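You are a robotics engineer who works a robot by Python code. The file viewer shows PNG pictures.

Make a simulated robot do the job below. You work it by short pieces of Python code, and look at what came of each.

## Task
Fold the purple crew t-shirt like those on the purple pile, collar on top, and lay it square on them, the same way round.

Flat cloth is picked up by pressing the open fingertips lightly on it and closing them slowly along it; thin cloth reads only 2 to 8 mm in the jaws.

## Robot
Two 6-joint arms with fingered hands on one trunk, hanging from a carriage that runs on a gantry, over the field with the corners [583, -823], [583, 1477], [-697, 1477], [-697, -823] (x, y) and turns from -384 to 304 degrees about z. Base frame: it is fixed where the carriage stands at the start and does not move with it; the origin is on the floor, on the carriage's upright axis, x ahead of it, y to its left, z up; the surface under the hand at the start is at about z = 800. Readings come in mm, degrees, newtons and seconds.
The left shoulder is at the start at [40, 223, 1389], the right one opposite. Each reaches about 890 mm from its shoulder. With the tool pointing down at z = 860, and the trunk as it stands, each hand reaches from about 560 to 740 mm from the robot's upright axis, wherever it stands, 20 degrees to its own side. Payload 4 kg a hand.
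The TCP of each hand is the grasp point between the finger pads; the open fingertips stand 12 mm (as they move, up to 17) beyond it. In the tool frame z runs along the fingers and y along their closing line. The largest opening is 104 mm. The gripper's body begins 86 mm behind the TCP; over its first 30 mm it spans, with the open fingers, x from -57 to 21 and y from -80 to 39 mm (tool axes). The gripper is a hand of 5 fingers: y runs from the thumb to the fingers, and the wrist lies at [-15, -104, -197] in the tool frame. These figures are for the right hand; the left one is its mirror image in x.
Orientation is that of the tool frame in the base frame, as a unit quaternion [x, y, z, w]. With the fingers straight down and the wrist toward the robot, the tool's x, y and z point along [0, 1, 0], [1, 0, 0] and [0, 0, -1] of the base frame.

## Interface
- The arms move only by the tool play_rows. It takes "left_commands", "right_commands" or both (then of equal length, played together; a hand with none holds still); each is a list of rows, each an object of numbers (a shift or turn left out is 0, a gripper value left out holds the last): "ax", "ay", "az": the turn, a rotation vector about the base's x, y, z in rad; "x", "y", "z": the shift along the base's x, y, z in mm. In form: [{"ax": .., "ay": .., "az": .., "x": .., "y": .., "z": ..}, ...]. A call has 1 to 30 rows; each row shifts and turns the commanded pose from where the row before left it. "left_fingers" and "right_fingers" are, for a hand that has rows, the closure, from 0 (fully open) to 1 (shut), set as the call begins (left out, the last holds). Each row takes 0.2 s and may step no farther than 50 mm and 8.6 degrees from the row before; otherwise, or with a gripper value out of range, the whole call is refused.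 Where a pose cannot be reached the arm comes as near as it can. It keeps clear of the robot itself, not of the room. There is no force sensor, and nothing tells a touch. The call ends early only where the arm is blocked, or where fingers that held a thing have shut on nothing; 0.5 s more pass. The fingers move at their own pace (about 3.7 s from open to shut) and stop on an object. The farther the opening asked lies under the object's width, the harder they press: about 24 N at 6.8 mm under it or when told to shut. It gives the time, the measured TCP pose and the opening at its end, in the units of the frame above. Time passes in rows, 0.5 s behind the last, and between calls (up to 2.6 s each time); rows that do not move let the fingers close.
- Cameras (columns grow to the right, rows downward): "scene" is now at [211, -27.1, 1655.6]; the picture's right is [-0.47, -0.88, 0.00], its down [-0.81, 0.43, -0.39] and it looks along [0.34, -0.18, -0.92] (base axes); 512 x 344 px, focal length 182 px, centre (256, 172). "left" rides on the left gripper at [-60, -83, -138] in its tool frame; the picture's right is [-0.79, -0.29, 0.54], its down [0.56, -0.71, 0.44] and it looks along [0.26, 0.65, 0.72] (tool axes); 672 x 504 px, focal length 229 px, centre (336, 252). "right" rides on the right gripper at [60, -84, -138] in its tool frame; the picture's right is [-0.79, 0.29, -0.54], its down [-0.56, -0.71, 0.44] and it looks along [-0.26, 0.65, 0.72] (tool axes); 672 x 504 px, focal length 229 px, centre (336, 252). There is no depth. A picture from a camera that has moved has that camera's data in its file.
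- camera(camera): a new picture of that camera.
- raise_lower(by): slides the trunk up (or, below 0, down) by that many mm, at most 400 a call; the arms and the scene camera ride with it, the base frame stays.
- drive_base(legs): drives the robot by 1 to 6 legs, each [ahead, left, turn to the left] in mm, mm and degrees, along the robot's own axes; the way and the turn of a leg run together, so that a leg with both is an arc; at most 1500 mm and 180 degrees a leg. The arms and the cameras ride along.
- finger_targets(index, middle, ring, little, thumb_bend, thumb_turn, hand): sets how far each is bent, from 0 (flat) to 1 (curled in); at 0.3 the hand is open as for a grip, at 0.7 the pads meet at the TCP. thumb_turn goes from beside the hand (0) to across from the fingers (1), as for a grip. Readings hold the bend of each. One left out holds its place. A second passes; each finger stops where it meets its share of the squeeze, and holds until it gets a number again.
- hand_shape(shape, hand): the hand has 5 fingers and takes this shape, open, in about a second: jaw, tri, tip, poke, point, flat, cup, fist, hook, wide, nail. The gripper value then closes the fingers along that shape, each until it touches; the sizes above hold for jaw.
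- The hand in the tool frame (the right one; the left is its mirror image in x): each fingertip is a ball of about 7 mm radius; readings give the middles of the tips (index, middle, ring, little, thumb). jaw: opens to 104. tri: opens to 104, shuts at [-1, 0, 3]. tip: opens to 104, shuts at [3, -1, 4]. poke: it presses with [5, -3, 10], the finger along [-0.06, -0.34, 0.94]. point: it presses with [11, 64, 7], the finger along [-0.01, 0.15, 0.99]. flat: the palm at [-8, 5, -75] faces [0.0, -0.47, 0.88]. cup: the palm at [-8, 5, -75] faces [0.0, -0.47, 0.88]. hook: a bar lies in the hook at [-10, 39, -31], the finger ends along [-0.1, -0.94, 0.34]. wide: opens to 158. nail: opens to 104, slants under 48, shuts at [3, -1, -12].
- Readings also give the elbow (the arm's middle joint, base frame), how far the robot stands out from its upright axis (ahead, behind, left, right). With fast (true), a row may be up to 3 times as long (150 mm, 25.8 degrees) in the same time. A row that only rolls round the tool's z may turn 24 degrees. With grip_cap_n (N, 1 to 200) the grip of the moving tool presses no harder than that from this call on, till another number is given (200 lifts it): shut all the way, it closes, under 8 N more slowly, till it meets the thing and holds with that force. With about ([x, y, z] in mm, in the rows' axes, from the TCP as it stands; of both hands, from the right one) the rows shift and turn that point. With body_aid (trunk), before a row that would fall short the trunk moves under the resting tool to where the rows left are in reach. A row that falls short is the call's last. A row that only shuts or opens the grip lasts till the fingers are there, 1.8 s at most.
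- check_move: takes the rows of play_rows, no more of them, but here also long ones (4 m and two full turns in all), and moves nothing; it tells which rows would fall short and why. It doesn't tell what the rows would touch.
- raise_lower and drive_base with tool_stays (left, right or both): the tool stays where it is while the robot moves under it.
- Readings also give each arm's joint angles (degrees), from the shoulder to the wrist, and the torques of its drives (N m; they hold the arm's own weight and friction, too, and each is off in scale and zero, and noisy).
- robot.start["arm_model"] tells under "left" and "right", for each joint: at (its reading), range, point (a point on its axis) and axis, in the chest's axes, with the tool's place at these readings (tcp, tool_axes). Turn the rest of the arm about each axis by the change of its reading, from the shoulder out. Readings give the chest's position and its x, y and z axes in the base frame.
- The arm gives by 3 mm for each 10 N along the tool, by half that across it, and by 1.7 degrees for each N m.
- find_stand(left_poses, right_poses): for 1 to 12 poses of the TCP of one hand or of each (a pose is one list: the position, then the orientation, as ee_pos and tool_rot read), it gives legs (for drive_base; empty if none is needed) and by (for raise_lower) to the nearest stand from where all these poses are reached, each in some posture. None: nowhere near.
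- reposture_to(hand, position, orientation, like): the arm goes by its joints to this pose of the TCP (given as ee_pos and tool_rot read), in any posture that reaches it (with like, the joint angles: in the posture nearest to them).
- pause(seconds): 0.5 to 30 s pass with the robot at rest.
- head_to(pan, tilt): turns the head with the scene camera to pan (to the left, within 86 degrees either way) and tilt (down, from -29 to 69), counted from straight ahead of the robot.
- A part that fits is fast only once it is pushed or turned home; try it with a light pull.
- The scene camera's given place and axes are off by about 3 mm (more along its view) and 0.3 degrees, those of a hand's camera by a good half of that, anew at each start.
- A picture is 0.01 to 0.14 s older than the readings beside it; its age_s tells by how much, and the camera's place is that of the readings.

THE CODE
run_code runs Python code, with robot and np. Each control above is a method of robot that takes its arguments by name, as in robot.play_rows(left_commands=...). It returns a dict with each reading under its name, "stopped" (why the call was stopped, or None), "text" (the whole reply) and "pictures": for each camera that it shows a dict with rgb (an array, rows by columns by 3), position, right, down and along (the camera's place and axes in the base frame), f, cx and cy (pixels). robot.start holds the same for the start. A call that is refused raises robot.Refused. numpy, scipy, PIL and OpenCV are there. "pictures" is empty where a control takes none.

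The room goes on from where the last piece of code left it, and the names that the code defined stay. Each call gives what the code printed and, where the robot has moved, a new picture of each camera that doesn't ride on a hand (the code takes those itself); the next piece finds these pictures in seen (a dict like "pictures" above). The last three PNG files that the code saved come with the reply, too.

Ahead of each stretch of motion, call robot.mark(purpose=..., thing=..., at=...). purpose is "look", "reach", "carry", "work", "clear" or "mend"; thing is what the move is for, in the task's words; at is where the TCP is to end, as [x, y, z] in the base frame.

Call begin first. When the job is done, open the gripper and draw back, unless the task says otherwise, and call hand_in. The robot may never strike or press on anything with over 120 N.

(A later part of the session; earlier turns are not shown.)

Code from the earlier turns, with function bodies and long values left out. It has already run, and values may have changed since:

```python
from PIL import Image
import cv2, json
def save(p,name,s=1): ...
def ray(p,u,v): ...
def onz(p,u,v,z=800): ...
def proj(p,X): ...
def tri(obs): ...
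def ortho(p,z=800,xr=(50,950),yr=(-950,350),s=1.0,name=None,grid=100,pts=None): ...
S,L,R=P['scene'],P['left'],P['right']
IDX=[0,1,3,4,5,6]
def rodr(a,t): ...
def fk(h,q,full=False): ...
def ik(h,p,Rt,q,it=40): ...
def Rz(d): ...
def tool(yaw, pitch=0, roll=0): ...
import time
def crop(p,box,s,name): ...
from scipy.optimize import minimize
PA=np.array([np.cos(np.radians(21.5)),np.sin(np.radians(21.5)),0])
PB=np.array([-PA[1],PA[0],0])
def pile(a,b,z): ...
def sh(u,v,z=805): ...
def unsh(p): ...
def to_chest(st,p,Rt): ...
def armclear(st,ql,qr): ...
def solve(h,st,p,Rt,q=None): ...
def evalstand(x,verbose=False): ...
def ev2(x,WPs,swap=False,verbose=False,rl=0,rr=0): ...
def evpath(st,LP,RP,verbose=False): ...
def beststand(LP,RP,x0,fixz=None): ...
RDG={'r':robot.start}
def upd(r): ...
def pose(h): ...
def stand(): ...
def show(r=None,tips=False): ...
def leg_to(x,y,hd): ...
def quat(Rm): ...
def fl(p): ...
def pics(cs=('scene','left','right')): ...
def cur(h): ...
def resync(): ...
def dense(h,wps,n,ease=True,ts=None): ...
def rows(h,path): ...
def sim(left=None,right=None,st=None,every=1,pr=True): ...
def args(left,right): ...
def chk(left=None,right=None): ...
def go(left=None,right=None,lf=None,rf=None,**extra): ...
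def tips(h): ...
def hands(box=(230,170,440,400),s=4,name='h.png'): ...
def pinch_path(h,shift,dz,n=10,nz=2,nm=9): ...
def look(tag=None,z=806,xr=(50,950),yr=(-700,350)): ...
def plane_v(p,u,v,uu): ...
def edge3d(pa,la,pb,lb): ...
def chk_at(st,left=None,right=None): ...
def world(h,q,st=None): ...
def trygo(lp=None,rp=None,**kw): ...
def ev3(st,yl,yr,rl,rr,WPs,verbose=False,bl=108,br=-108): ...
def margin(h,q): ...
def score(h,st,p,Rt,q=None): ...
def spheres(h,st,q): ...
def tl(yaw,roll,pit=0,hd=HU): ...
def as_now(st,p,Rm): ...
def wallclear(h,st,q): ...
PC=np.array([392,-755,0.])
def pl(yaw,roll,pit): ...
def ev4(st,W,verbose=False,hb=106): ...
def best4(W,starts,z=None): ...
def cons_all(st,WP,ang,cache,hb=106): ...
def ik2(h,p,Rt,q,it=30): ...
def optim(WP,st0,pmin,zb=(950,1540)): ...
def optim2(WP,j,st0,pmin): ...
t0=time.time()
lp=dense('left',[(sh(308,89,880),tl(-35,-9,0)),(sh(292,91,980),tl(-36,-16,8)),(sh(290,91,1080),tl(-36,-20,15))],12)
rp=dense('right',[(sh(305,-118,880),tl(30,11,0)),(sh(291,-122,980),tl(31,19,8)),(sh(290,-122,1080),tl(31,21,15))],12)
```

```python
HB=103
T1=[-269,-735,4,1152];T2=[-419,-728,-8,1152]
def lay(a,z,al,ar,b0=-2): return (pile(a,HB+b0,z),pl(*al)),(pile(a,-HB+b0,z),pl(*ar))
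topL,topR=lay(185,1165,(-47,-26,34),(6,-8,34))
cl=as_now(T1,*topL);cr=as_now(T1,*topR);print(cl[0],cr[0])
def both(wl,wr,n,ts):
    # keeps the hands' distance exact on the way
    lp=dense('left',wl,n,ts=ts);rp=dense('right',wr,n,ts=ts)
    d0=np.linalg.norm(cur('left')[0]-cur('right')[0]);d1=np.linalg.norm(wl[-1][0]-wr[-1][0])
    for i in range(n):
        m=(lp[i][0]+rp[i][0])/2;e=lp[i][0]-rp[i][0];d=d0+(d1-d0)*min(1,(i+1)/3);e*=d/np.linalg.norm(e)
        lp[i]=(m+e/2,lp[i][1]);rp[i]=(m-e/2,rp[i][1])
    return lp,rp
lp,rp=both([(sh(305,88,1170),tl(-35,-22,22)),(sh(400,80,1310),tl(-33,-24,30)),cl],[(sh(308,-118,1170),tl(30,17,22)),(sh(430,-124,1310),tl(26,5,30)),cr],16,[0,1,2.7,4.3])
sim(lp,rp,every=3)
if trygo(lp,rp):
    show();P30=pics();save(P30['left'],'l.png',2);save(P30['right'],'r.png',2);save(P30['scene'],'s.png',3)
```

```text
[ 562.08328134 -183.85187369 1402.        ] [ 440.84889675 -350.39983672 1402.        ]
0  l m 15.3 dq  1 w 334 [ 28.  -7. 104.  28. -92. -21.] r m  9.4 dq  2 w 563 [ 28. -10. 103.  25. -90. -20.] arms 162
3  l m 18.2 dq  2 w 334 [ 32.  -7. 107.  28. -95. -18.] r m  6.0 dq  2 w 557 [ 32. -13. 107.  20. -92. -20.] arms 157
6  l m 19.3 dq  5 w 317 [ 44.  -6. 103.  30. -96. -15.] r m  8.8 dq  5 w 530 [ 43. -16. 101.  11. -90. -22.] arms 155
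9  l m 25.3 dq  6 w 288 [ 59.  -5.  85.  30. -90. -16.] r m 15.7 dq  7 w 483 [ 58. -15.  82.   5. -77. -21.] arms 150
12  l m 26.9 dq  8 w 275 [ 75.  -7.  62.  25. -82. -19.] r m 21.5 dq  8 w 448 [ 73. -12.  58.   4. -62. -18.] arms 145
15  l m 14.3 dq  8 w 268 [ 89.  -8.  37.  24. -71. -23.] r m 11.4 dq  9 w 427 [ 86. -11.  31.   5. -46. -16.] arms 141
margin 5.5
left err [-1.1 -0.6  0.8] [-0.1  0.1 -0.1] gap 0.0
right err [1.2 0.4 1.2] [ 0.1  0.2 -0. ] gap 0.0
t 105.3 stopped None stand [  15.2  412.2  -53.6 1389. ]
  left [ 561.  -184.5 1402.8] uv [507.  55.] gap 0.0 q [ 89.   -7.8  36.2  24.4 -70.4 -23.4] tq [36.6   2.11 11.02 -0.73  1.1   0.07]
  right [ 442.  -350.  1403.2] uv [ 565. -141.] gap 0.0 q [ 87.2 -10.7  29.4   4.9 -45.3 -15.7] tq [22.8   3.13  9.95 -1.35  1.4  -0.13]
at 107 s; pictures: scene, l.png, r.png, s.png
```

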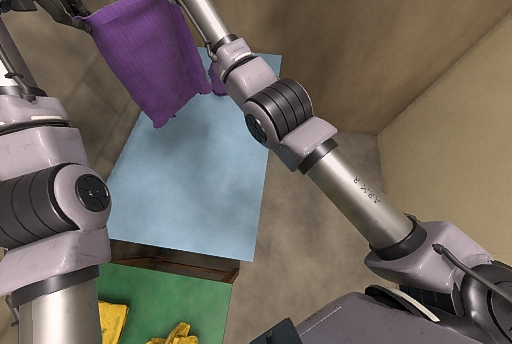

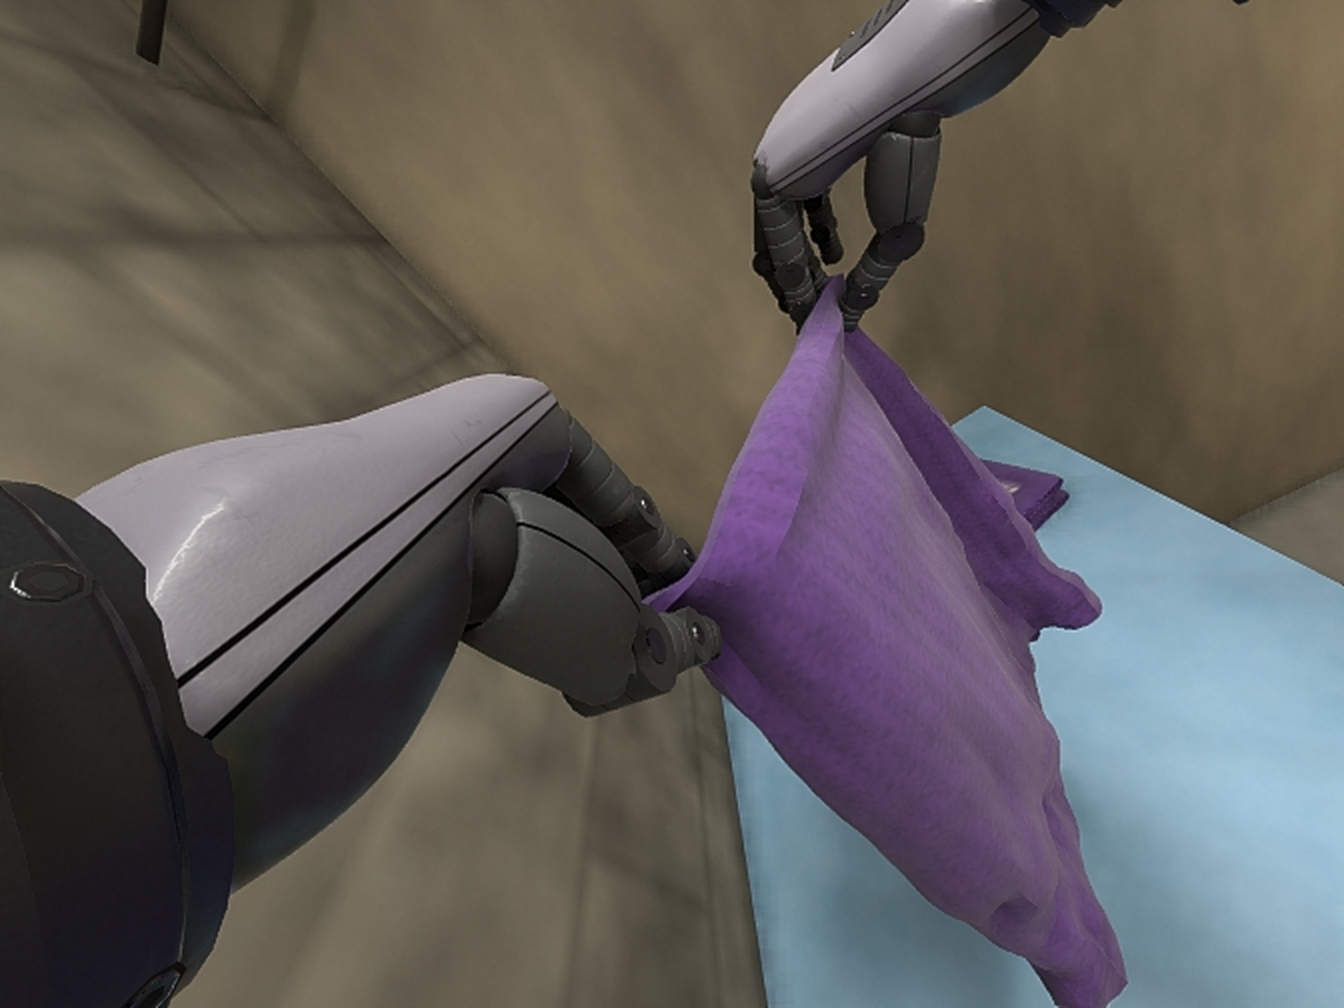

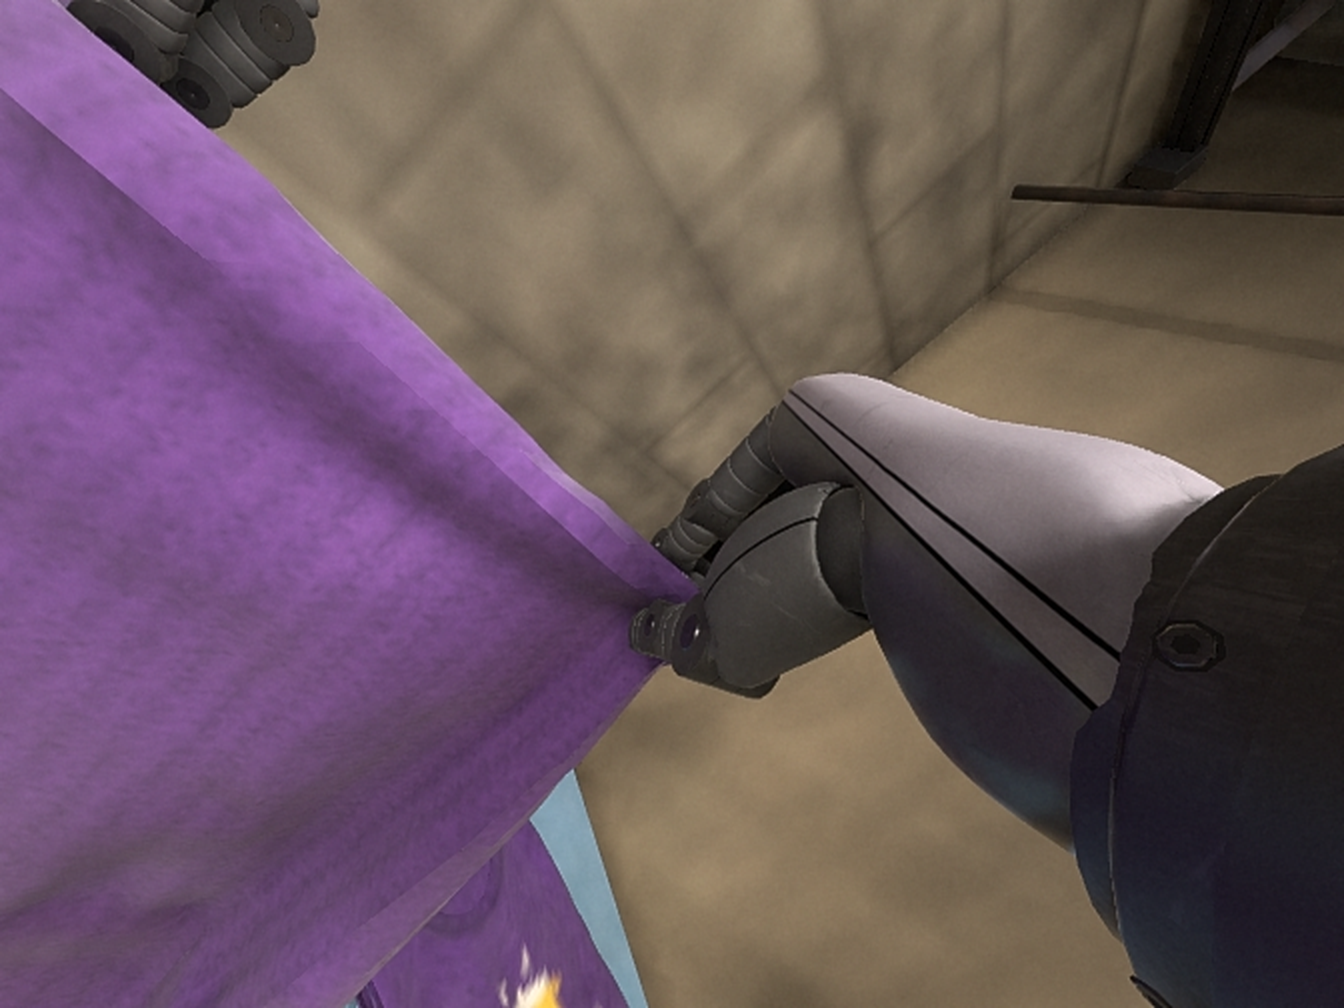

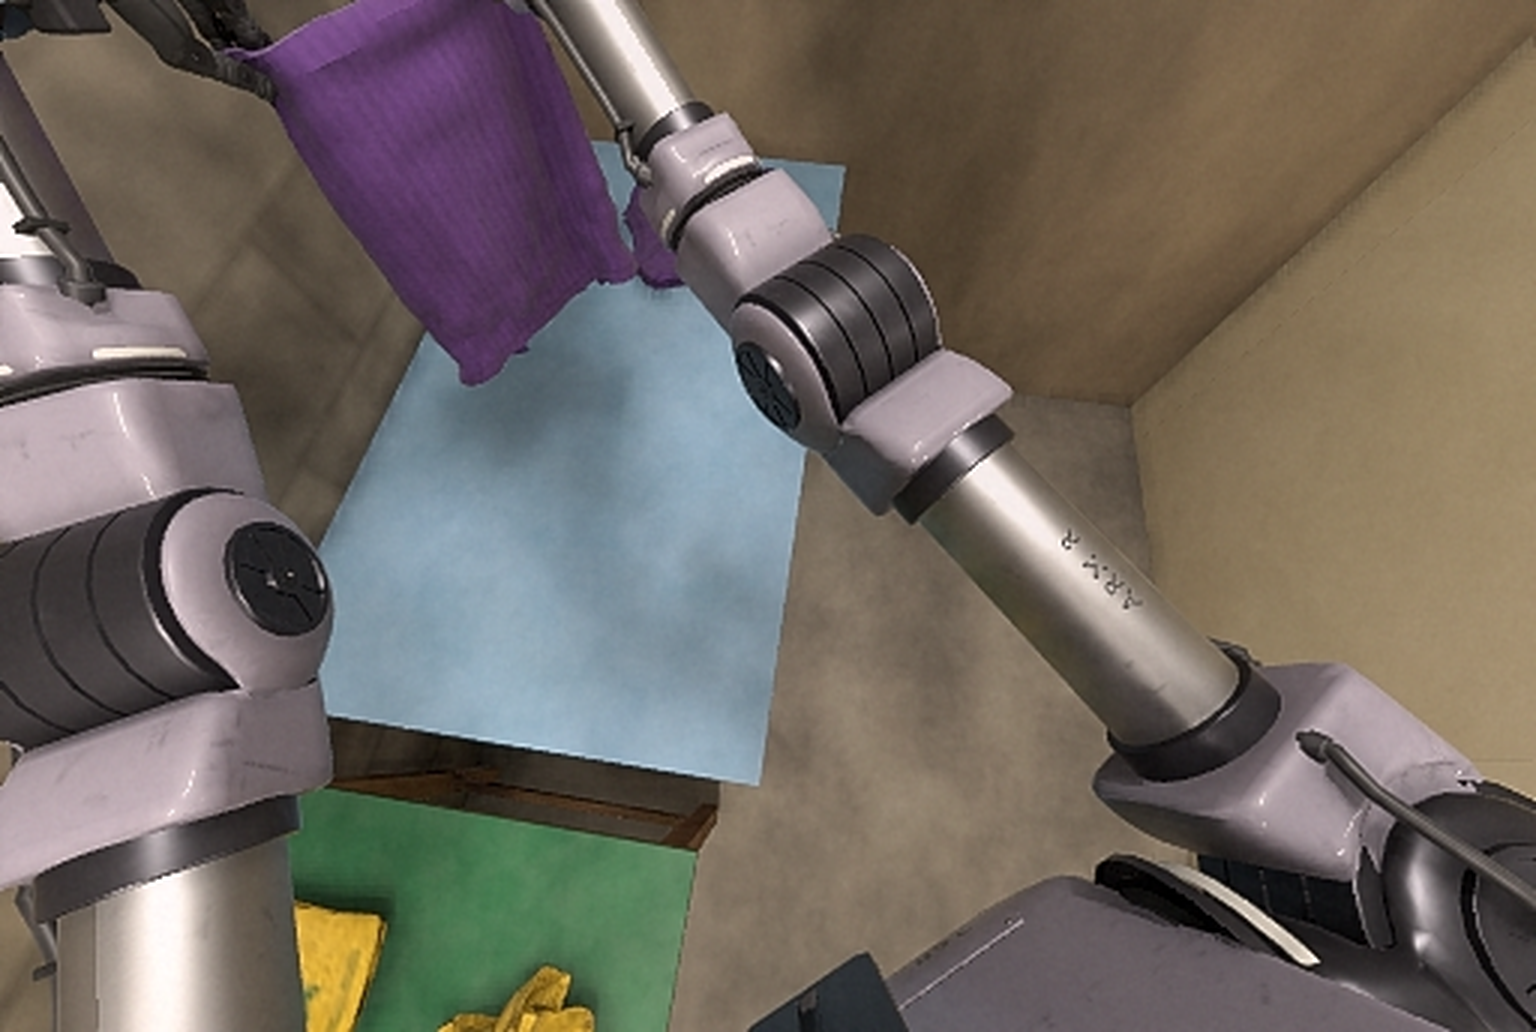

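```python
S30,L30,R30=P30['scene'],P30['left'],P30['right']
mid=(pose('left')[0]+pose('right')[0])/2;eb=pose('left')[0]-pose('right')[0];eb/=np.linalg.norm(eb);ea=np.array([eb[1],-eb[0],0])
def loc(X): d=X-mid;return np.array([d@ea,d@eb,d[2]]).round(0)
for obs in ([(S30,632/3,272/3),(L30,1098/2,610/2)],[(S30,597/3,283/3),(L30,1035/2,637/2)],[(S30,462/3,378/3),(L30,1125/2,990/2)]):
    X,e=tri(obs);print(loc(X),e)
s0=stand();leg=leg_to(*T1[:3]);print(leg)
qs={h:np.array(RDG['r'][h+'_joint angles'])[IDX] for h in ('left','right')}
for f in np.linspace(0.1,1,10):
    th=np.radians(leg[2])*f;V=np.array([[np.sin(th),-(1-np.cos(th))],[1-np.cos(th),np.sin(th)]])/th
    d=Rz(s0[2])[:2,:2]@V@np.array(leg[:2])*f;st=[s0[0]+d[0],s0[1]+d[1],s0[2]+leg[2]*f,s0[3]]
    print(np.round(st),[round(wallclear(h,st,qs[h])) for h in qs])
print(RDG['r']['stands out'])
```

```text
[ -72. -103. -293.] [array([-0.8,  2. ]), array([-2. , -5.4])]
[ -33.  -74. -306.] [array([ 0.1, -0.3]), array([0.3, 0.8])]
[ -77.  137. -264.] [array([ 1.7, -1.5]), array([ 1.7, 11.7])]
[232.36291280718874, -1210.9754083101225, 57.551800110885495]
[ -64.  318.  -48. 1389.] [290, 430]
[-133.  215.  -42. 1389.] [307, 430]
[-191.  107.  -36. 1389.] [321, 425]
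[-238.   -7.  -31. 1389.] [332, 415]
[-274. -125.  -25. 1389.] [339, 400]
[-298. -246.  -19. 1389.] [342, 378]
[-309. -369.  -13. 1389.] [341, 325]
[-308. -492.   -8. 1389.] [336, 266]
[-295. -614.   -2. 1389.] [328, 157]
[-269. -735.    4. 1389.] [315, 41]
[890.0, 90.0, 280.0, 290.0]
at 107 s; pictures: none, as the robot has not moved
```

```python
def optim1(WP,st0,pmin,zb=(1000,1540)):
    n=len(WP);cache={}
    a0=np.array([[[-48,-26,25],[6,-7,30]]]*n,float)
    x0=np.r_[st0[0]/100,st0[1]/100,st0[2]/20,st0[3]/100,a0.ravel()/20,0]
    bnds=[(-6.9,2),(-8.2,-5),(-2,1),(zb[0]/100,zb[1]/100)]
    for k in range(n):
        for lo,hi in ((-54,-15),(-29,0),(pmin[k],44),(2,35),(-14,10),(pmin[k],46)): bnds.append((lo/20,hi/20))
    bnds.append((-5,5))
    un=lambda x:([x[0]*100,x[1]*100,x[2]*20,x[3]*100],x[4:-1].reshape(n,2,3)*20)
    f=lambda x:-x[-1]+0.1*np.sum(np.diff(un(x)[1][:,:,:2],axis=0)**2)/400+0.02*np.sum(np.diff(un(x)[1][:,:,2],axis=0)**2)/400
    g=lambda x:cons_all(un(x)[0],WP,un(x)[1],cache,HB)[0]/10-x[-1]
    r=minimize(f,x0,method='SLSQP',bounds=bnds,constraints=dict(type='ineq',fun=g),options=dict(maxiter=50,eps=2e-3,ftol=1e-3))
    st,ang=un(r.x);c,qs=cons_all(st,WP,ang,cache,HB)
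    print('margin',c.min().round(1),'stand',np.round(st))
    for k in range(n): print('  ',WP[k],ang[k].round(0).tolist(),qs[k][0].round(0),qs[k][1].round(0),round(wallclear('right',st,qs[k][1])))
    return st,ang
WP=[(90,1092),(-15,985),(-138,865),(-158,905)]
OA=optim1(WP,[-370,-735,-3,1120],[0,0,15,10])
OB=optim1(WP,[-370,-735,-3,1120],[0,0,15,10],zb=(1100,1250))
OC=optim1([(60,1060),(-15,985),(-138,865),(-158,905)],[-370,-735,-3,1120],[0,0,15,10],zb=(1050,1250))
```

```text
margin 8.3 stand [-357. -745.   -7. 1132.]
   (90, 1092) [[-54.0, -29.0, 19.0], [17.0, -14.0, 46.0]] [ 91.   4.  27.  34. -80. -23.] [ 82. -18.  25.  23. -24. -46.] 25
   (-15, 985) [[-54.0, -29.0, 18.0], [18.0, -10.0, 28.0]] [ 55.  -0.  83.  31. -97.  -8.] [ 58. -18.  66.  12. -61. -40.] 25
   (-138, 865) [[-54.0, -29.0, 15.0], [20.0, -5.0, 15.0]] [ 30. -11. 107.  21. -98. -10.] [ 39. -15.  87.  15. -82. -42.] 25
   (-158, 905) [[-53.0, -29.0, 10.0], [19.0, -6.0, 11.0]] [  33.  -12.  110.   22. -107.   -2.] [ 43. -15.  91.  11. -92. -39.] 25
margin 8.3 stand [-357. -745.   -7. 1132.]
   (90, 1092) [[-54.0, -29.0, 19.0], [17.0, -14.0, 46.0]] [ 91.   4.  27.  34. -80. -23.] [ 82. -18.  25.  23. -24. -46.] 25
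   (-15, 985) [[-54.0, -29.0, 18.0], [18.0, -10.0, 28.0]] [ 55.  -0.  83.  31. -97.  -8.] [ 58. -18.  66.  12. -61. -40.] 25
   (-138, 865) [[-54.0, -29.0, 15.0], [20.0, -5.0, 15.0]] [ 30. -11. 107.  21. -98. -10.] [ 39. -15.  87.  15. -82. -42.] 25
   (-158, 905) [[-53.0, -29.0, 10.0], [19.0, -6.0, 11.0]] [  33.  -12.  110.   22. -107.   -2.] [ 43. -15.  91.  11. -92. -39.] 25
margin 10.1 stand [-394. -741.   -3. 1100.]
   (60, 1060) [[-52.0, -28.0, 25.0], [2.0, -14.0, 46.0]] [ 90.  -2.  28.  29. -74. -24.] [ 78. -17.  28.  -5. -22. -10.] 30
   (-15, 985) [[-53.0, -29.0, 20.0], [4.0, -10.0, 37.0]] [ 66.  -5.  67.  27. -90. -13.] [ 58. -16.  64.   4. -49. -23.] 30
   (-138, 865) [[-54.0, -29.0, 15.0], [6.0, -6.0, 28.0]] [ 39. -14.  95.  20. -97. -11.] [ 36. -12.  92.  11. -66. -30.] 30
   (-158, 905) [[-52.0, -29.0, 10.0], [6.0, -7.0, 28.0]] [  42.  -15.   99.   21. -105.   -3.] [ 37. -12.  98.  10. -74. -28.] 30
at 107 s; pictures: none, as the robot has not moved
```

```python
WP=[(72,1085),(-20,985),(-145,862)]
TB,ANG=optim1(WP,[-380,-738,-3,1110],[0,0,18],zb=(1080,1250))
LPx=[];RPx=[]
for (a,z),an in zip(WP,ANG):
    l_,r_=lay(a,z,an[0],an[1]);LPx.append(l_);RPx.append(r_)
chk_at(TB,LPx,RPx)
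TA=[TB[0]+200*PA[0],TB[1]+200*PA[1],TB[2],TB[3]];print(np.round(TA))
cl=as_now(TB,*LPx[0]);cr=as_now(TB,*RPx[0]);print(cl[0]-cur('left')[0],cr[0]-cur('right')[0])
```

```text
margin 8.8 stand [-371. -744.   -7. 1080.]
   (72, 1085) [[-54.0, -29.0, 23.0], [14.0, -14.0, 46.0]] [ 92.   3.  32.  31. -83. -21.] [ 85. -18.  26.  17. -27. -38.] 26
   (-20, 985) [[-54.0, -29.0, 21.0], [15.0, -10.0, 32.0]] [ 61.  -1.  81.  29. -99.  -8.] [ 61. -18.  66.  10. -60. -35.] 26
   (-145, 862) [[-54.0, -29.0, 18.0], [16.0, -6.0, 18.0]] [  35.  -13.  108.   19. -102.   -9.] [ 42. -15.  90.  12. -83. -37.] 26
every row is in reach
[-184. -670.   -7. 1080.]
[74.69346727 92.49984138 -8.        ] [107.78363637  72.85812351  -8.        ]
at 110 s; pictures: scene
```

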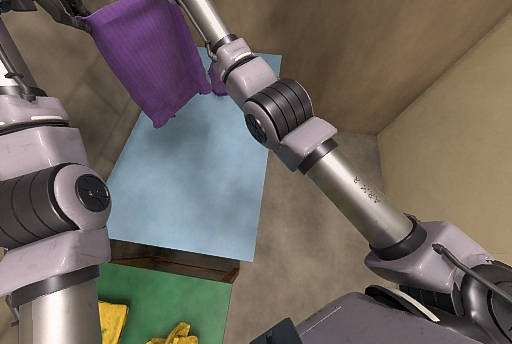

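```python
TB=[-371,-741,-7,1080];TA=[TB[0]+200*PA[0],TB[1]+200*PA[1],TB[2],TB[3]]
r=upd(robot.drive_base(legs=[leg_to(*TA[:3])]));resync();show()
r=upd(robot.head_to(pan=6,tilt=50))
s0=stand()
HB=102
tL,tR=lay(272,1085+s0[3]-TB[3],ANG[0][0],ANG[0][1])
lp,rp=both([tL],[tR],7,[0,1])
sim(lp,rp,every=6)
if trygo(lp,rp):
    r=upd(robot.raise_lower(by=-250));resync();show()
    P31=pics();save(P31['left'],'l.png',2);save(P31['right'],'r.png',2);save(P31['scene'],'s.png',3)
```

```text
t 118.8 stopped None stand [-189.1 -671.2   -6.8 1389.1]
  left [ 620.1 -681.9 1401.9] uv [ 936. -205.] gap 0.0 q [ 88.7  -7.8  36.5  24.3 -70.3 -23.4] tq [ 3.772e+01  2.450e+00  1.049e+01 -6.800e-01  9.900e-01  2.000e-02]
  right [ 658.9 -882.  1404.1] uv [1118. -297.] gap 0.0 q [ 87.2 -10.7  29.3   4.8 -45.1 -15.6] tq [23.02  3.21  9.61 -1.17  1.28 -0.2 ]
0  l m 14.6 dq  1 w 218 [ 88.  -7.  37.  25. -72. -23.] r m 11.2 dq  1 w 100 [ 86. -12.  30.   5. -44. -17.] arms 138
6  l m  8.0 dq  4 w 219 [ 96.   3.  24.  31. -79. -23.] r m  2.0 dq  8 w 100 [ 92. -18.  12.  24. -20. -43.] arms 131
margin 2.0
left err [ 0.4 -0.6  0.2] [-0.  -0.1  0. ] gap 0.0
right err [-1.4 -1.   0.2] [ 0.2  0.1 -0.2] gap 0.0
t 127.0 stopped None stand [-189.5 -670.3   -6.8 1139.7]
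  left [ 608.7 -562.2 1144.9] uv [ 834. -140.] gap 0.0 q [ 96.    3.2  24.3  31.2 -79.1 -23.2] tq [ 3.636e+01  3.050e+00  1.106e+01 -6.500e-01  5.200e-01 -2.000e-02]
  right [ 681.8 -753.3 1145.1] uv [1030. -200.] gap 0.0 q [ 93.6 -17.7   9.1  26.4 -19.2 -44.6] tq [22.04  4.88 10.13 -1.08  1.55 -0.29]
at 128 s; pictures: scene, l.png, r.png, s.png
```

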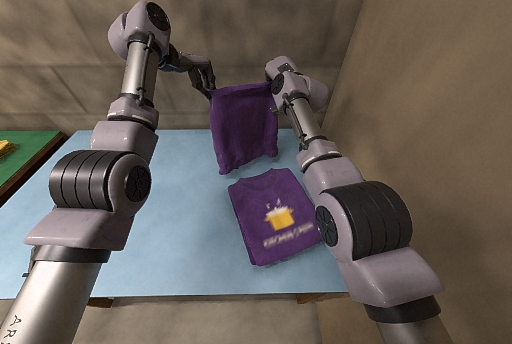

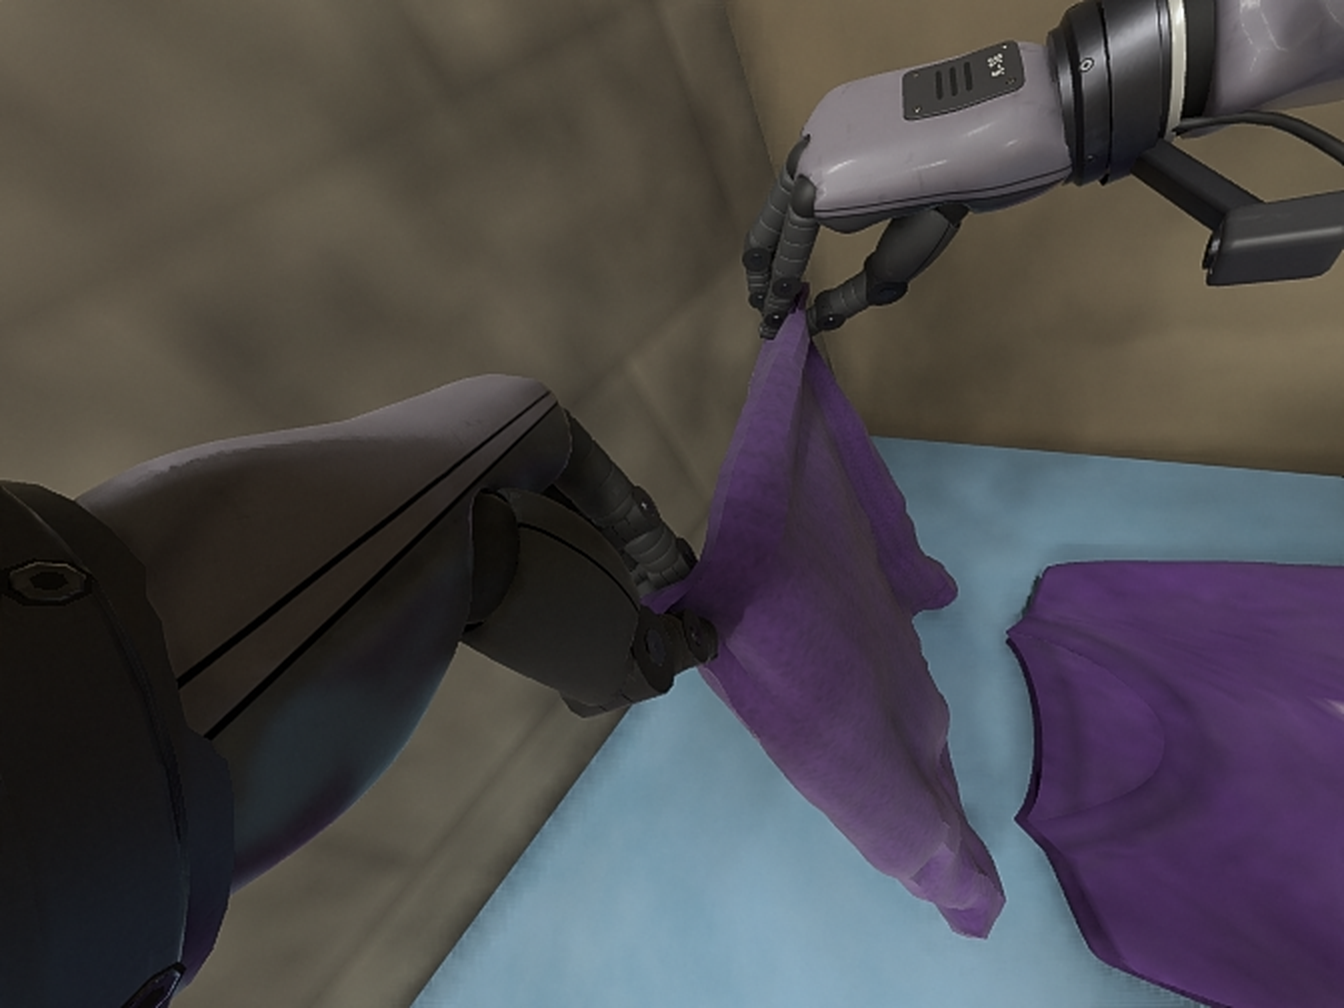

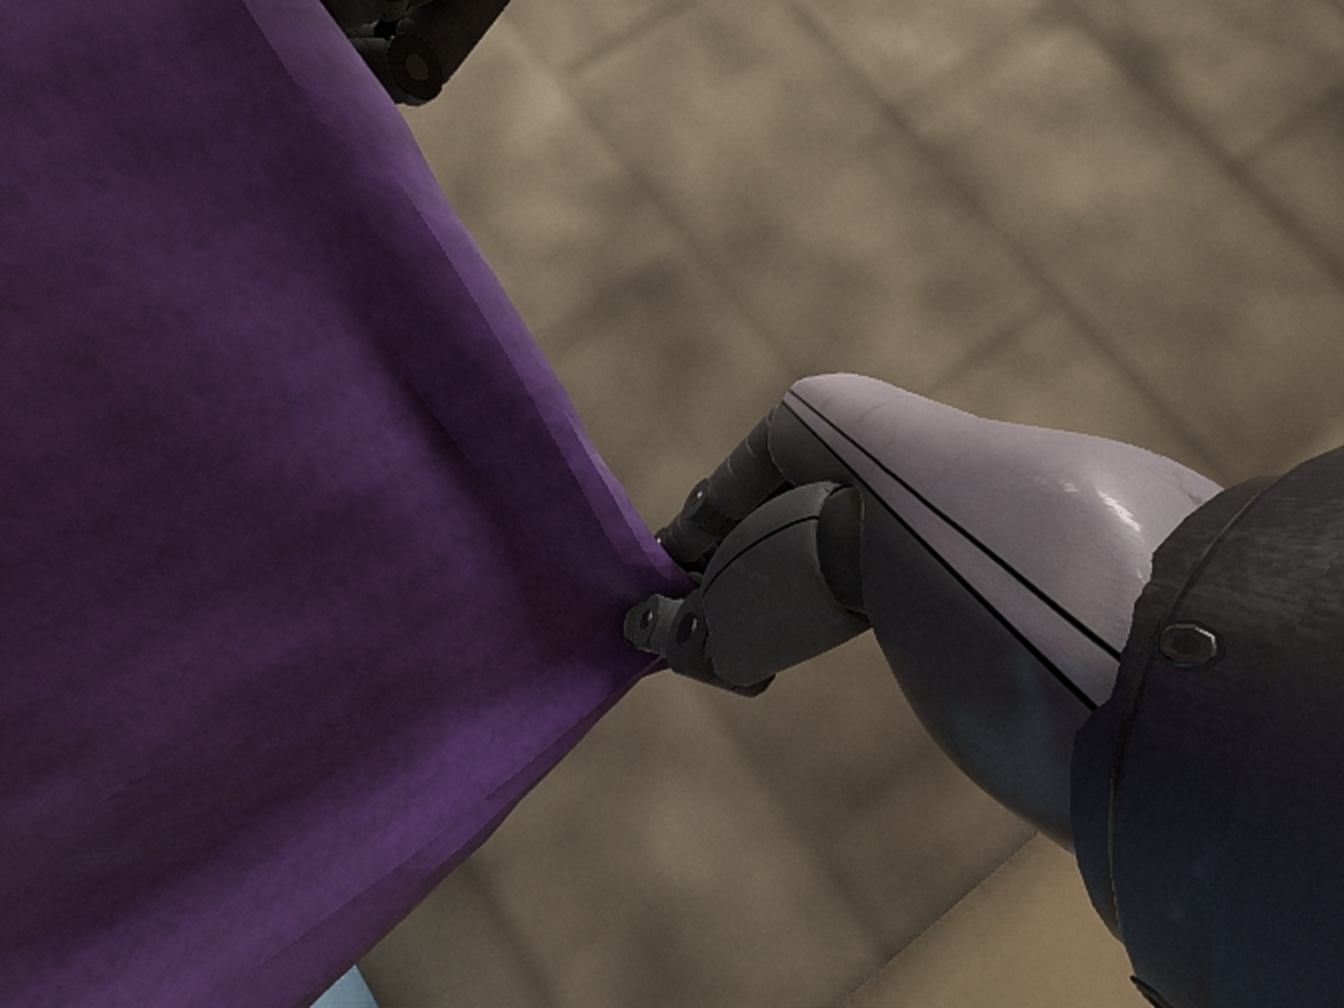

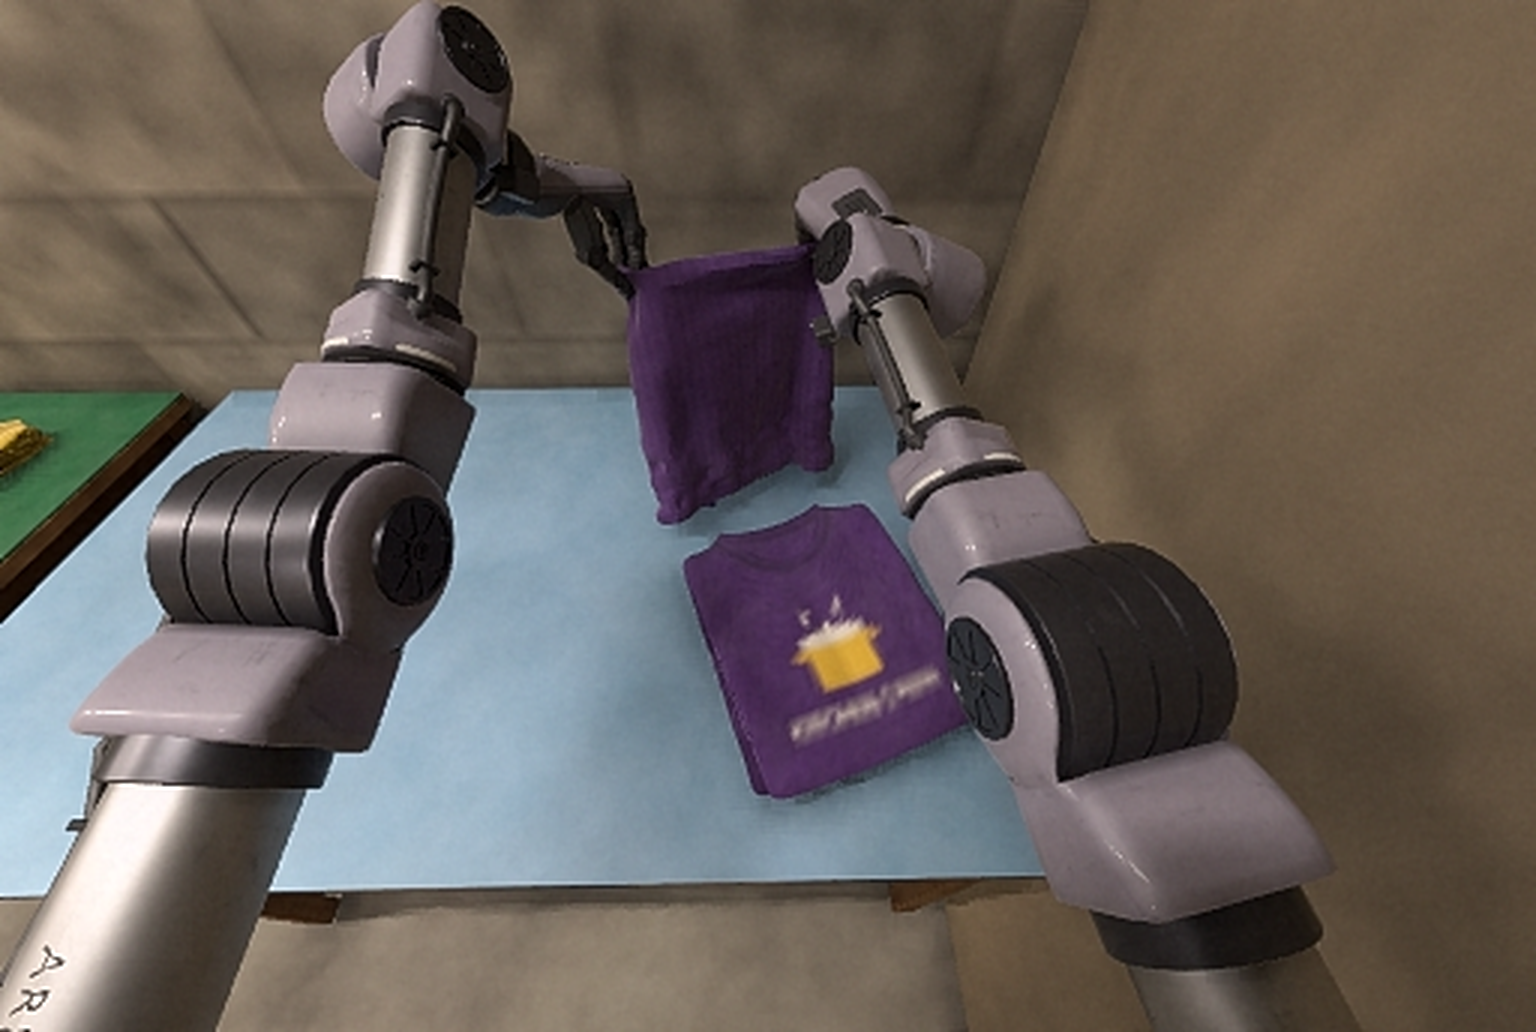

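```python
S31,L31=P31['scene'],P31['left']
def unp(X): d=np.asarray(X)-PC;return np.array([d@PA,d@PB,X[2]]).round(0)
for nm,obs in dict(hemL=[(S31,668/3,524/3),(L31,988/2,935/2)],hemR=[(S31,820/3,470/3),(L31,950/2,603/2)],notch=[(S31,795/3,464/3),(L31,913/2,617/2)],
                   tipL=[(S31,720/3,535/3),(L31,1017/2,819/2),(R,404,358.2)],tipR=[(S31,815/3,505/3),(L31,1008/2,632/2),(R,442.2,360.5)],shL=[(S31,686/3,560/3),(L31,1090/2,950/2)],shR=[(S31,866/3,505/3),(L31,1045/2,567/2)]).items():
    X,e=tri(obs);print(nm,unp(X),e)
def orthop(p,z,name,ar=(-260,330),br=(-230,230),s=2.0,box=True):
    Hh=int((ar[1]-ar[0])*s);W=int((br[1]-br[0])*s)
    aa,bb=np.meshgrid(ar[1]-np.arange(Hh)/s,br[1]-np.arange(W)/s,indexing='ij')
    X=PC+aa[...,None]*PA+bb[...,None]*PB+np.array([0,0,z]);uv=proj(p,X).astype(np.float32);uv[(X-p['position'])@p['along']<10]=-100
    im=cv2.remap(p['rgb'],uv[...,0]-.5,uv[...,1]-.5,cv2.INTER_CUBIC);im=(255*(im/255.)**0.7).astype(np.uint8)
    px=lambda a,b:(int((br[1]-b)*s),int((ar[1]-a)*s))
    for a in range(-250,331,50): cv2.putText(im,str(a),px(a,br[1]),0,0.45,(255,255,0),1);cv2.line(im,px(a,br[1]),px(a,br[1]-12),(255,255,0),1)
    for b in range(-200,201,50): cv2.putText(im,str(b),px(ar[1]-12,b),0,0.45,(255,255,0),1);cv2.line(im,px(ar[1],b),px(ar[1]-6,b),(255,255,0),1)
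    if box: cv2.rectangle(im,px(168,135),px(-175,-139),(0,255,0),1)
    if name: Image.fromarray(im).save(name)
    return im
Image.fromarray(np.hstack([orthop(S31,830,None,s=1.6),orthop(L31,830,None,s=1.6)])).save('o1.png')
```

```text
hemL [196. 136. 841.] [array([-0.8,  0.3]), array([-0.2, -3.9])]
hemR [ 210. -103.  837.] [array([-0.9,  0.9]), array([-0.7, -3.1])]
notch [240. -80. 837.] [array([-0.,  0.]), array([-0. , -0.1])]
tipL [171.  66. 818.] [array([ 0.1, -0.7]), array([2.9, 0.1]), array([-1.3, -0.6])]
tipR [168. -81. 819.] [array([-0. , -0.2]), array([-0.8, -0.1]), array([-0.1,  0.7])]
shL [146. 126. 817.] [array([-0.3,  0.1]), array([-0.2, -1.3])]
shR [ 133. -146.  826.] [array([0., 0.]), array([-0., -0.])]
at 128 s; pictures: o1.png
```

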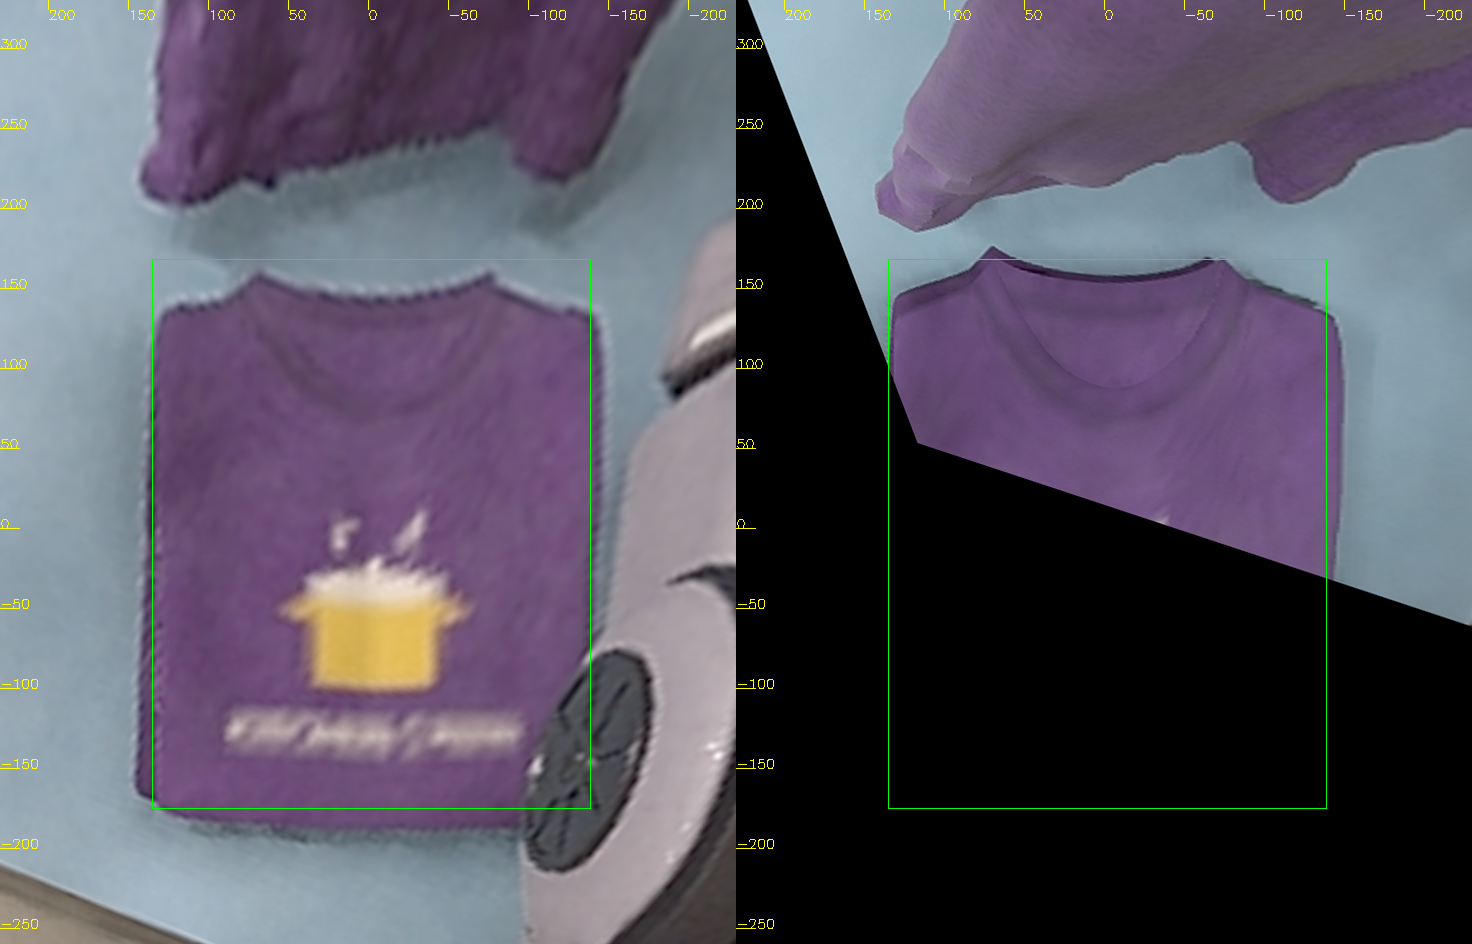

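```python
def mida(): return unp((pose('left')[0]+pose('right')[0])/2)
def drive_to_a(a,b):
    m=(pose('left')[0]+pose('right')[0])/2;t=pile(a,b,0);s0=stand()
    r=upd(robot.drive_base(legs=[leg_to(s0[0]+t[0]-m[0],s0[1]+t[1]-m[1],s0[2])]));resync()
r=upd(robot.raise_lower(by=-42));resync()
drive_to_a(160,-5);show();print(mida())
P32=pics();save(P32['left'],'l.png',2);crop(P32['scene'],(190,70,350,280),6,'s.png')
```

```text
t 131.4 stopped None stand [-291.2 -715.5   -6.8 1096.7]
  left [ 506.8 -607.6 1102.5] uv [ 808. -248.] gap 0.0 q [ 95.9   3.2  24.7  31.2 -79.3 -23. ] tq [36.79  2.81 10.83 -0.59  0.43  0.  ]
  right [ 580.  -797.9 1102.7] uv [1003. -308.] gap 0.0 q [ 93.6 -17.8   9.2  26.3 -19.3 -44.4] tq [22.7   5.01  9.67 -1.17  1.4  -0.19]
[ 160.   -7. 1103.]
at 133 s; pictures: scene, l.png, s.png
```

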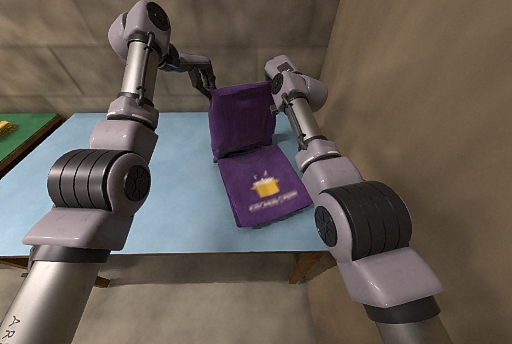

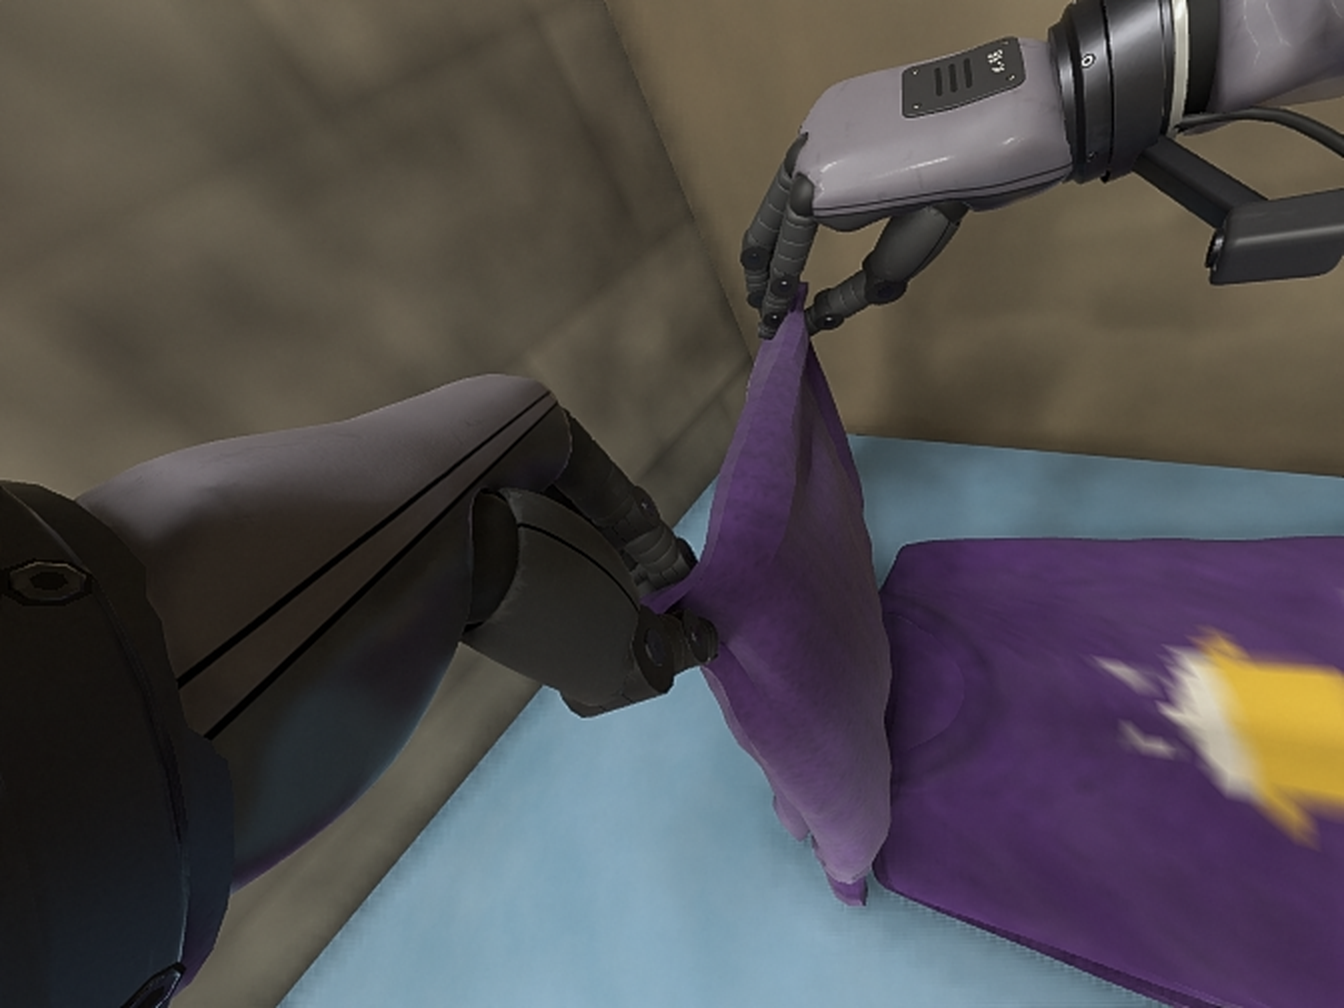

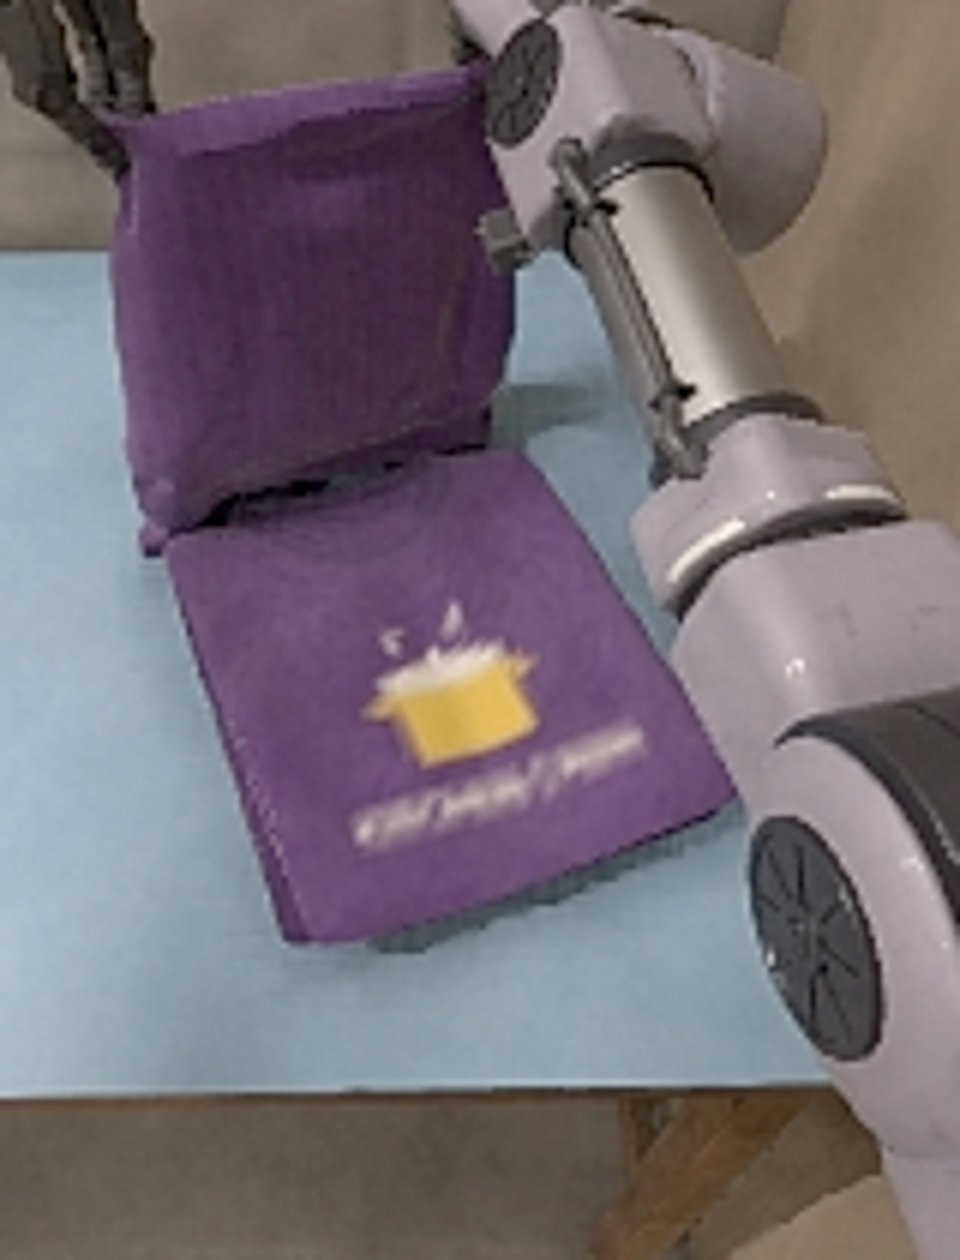

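```python
r=upd(robot.raise_lower(by=-17));resync()
drive_to_a(78,-5);show();print(mida())
B0=-5
w=[lay(-15,988,ANG[1][0],ANG[1][1],B0),lay(-85,915,(-54,-29,20),(15,-8,26),B0)]
lp,rp=both([a for a,b in w],[b for a,b in w],10,[0,1.35,2.35])
sim(lp,rp,every=3)
P33=pics(('scene','left'));save(P33['left'],'l0.png',2)
if trygo(lp,rp):
    show();P34=pics();save(P34['left'],'l.png',2);crop(P34['scene'],(170,60,350,260),6,'s.png')
```

```text
t 136.2 stopped None stand [-368.3 -743.4   -6.8 1080.7]
  left [ 429.9 -635.9 1085.4] uv [ 783. -326.] gap 0.0 q [ 95.7   3.2  24.8  31.2 -79.2 -23.1] tq [ 3.726e+01  2.150e+00  1.060e+01 -5.200e-01  5.200e-01  1.000e-02]
  right [ 502.5 -824.9 1086.9] uv [ 976. -385.] gap 0.0 q [ 93.9 -17.8   8.5  26.5 -18.9 -44.6] tq [22.5   4.48 10.06 -1.06  1.39 -0.19]
[  78.   -4. 1086.]
0  l m 14.9 dq 13 w 404 [ 89.   3.  38.  31. -84. -19.] r m-328.9 dq127 w  26 [ 137.  -15.    2.  135. -140. -172.] arms 281
3  l m 20.2 dq  9 w 386 [ 71.   1.  68.  30. -95. -11.] r m-298.4 dq 81 w  26 [ 138.  -25.    8.   70. -140. -172.] arms 219
6  l m 15.3 dq  6 w 362 [  55.   -3.   89.   27. -100.   -7.] r m-256.2 dq 44 w  26 [ 150.  -18.    2.   61.  -96. -172.] arms 285
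9  l m 14.1 dq  2 w 348 [  46.   -7.   98.   24. -101.   -7.] r m-333.8 dq 63 w  26 [ 138.  -26.   10.  124. -140. -172.] arms 259
NOT PLAYED -418.6557365307704 right hand would fall short: row 1, 2, 3, 4, 5, 6, 7, 8, 9, 10 (row 1: joint 3 at its end (1 is at the shoulder); short by 6.0 mm and 0.0 degrees; another posture of the arm reaches the last pose; with body_aid the robot looks for a place from which the rows are in reach)
left fingertips at the last pose, as now bent (base frame): [[276.0, -704.0, 913.0], [286.0, -691.0, 910.0], [293.0, -677.0, 909.0], [302.0, -659.0, 918.0], [265.0, -689.0, 909.0]]
right fingertips at the last pose, as now bent (base frame): [[356.0, -877.0, 912.0], [364.0, -890.0, 915.0], [366.0, -906.0, 921.0], [368.0, -921.0, 936.0], [344.0, -892.0, 907.0]]
at 137 s; pictures: scene, l0.png
```

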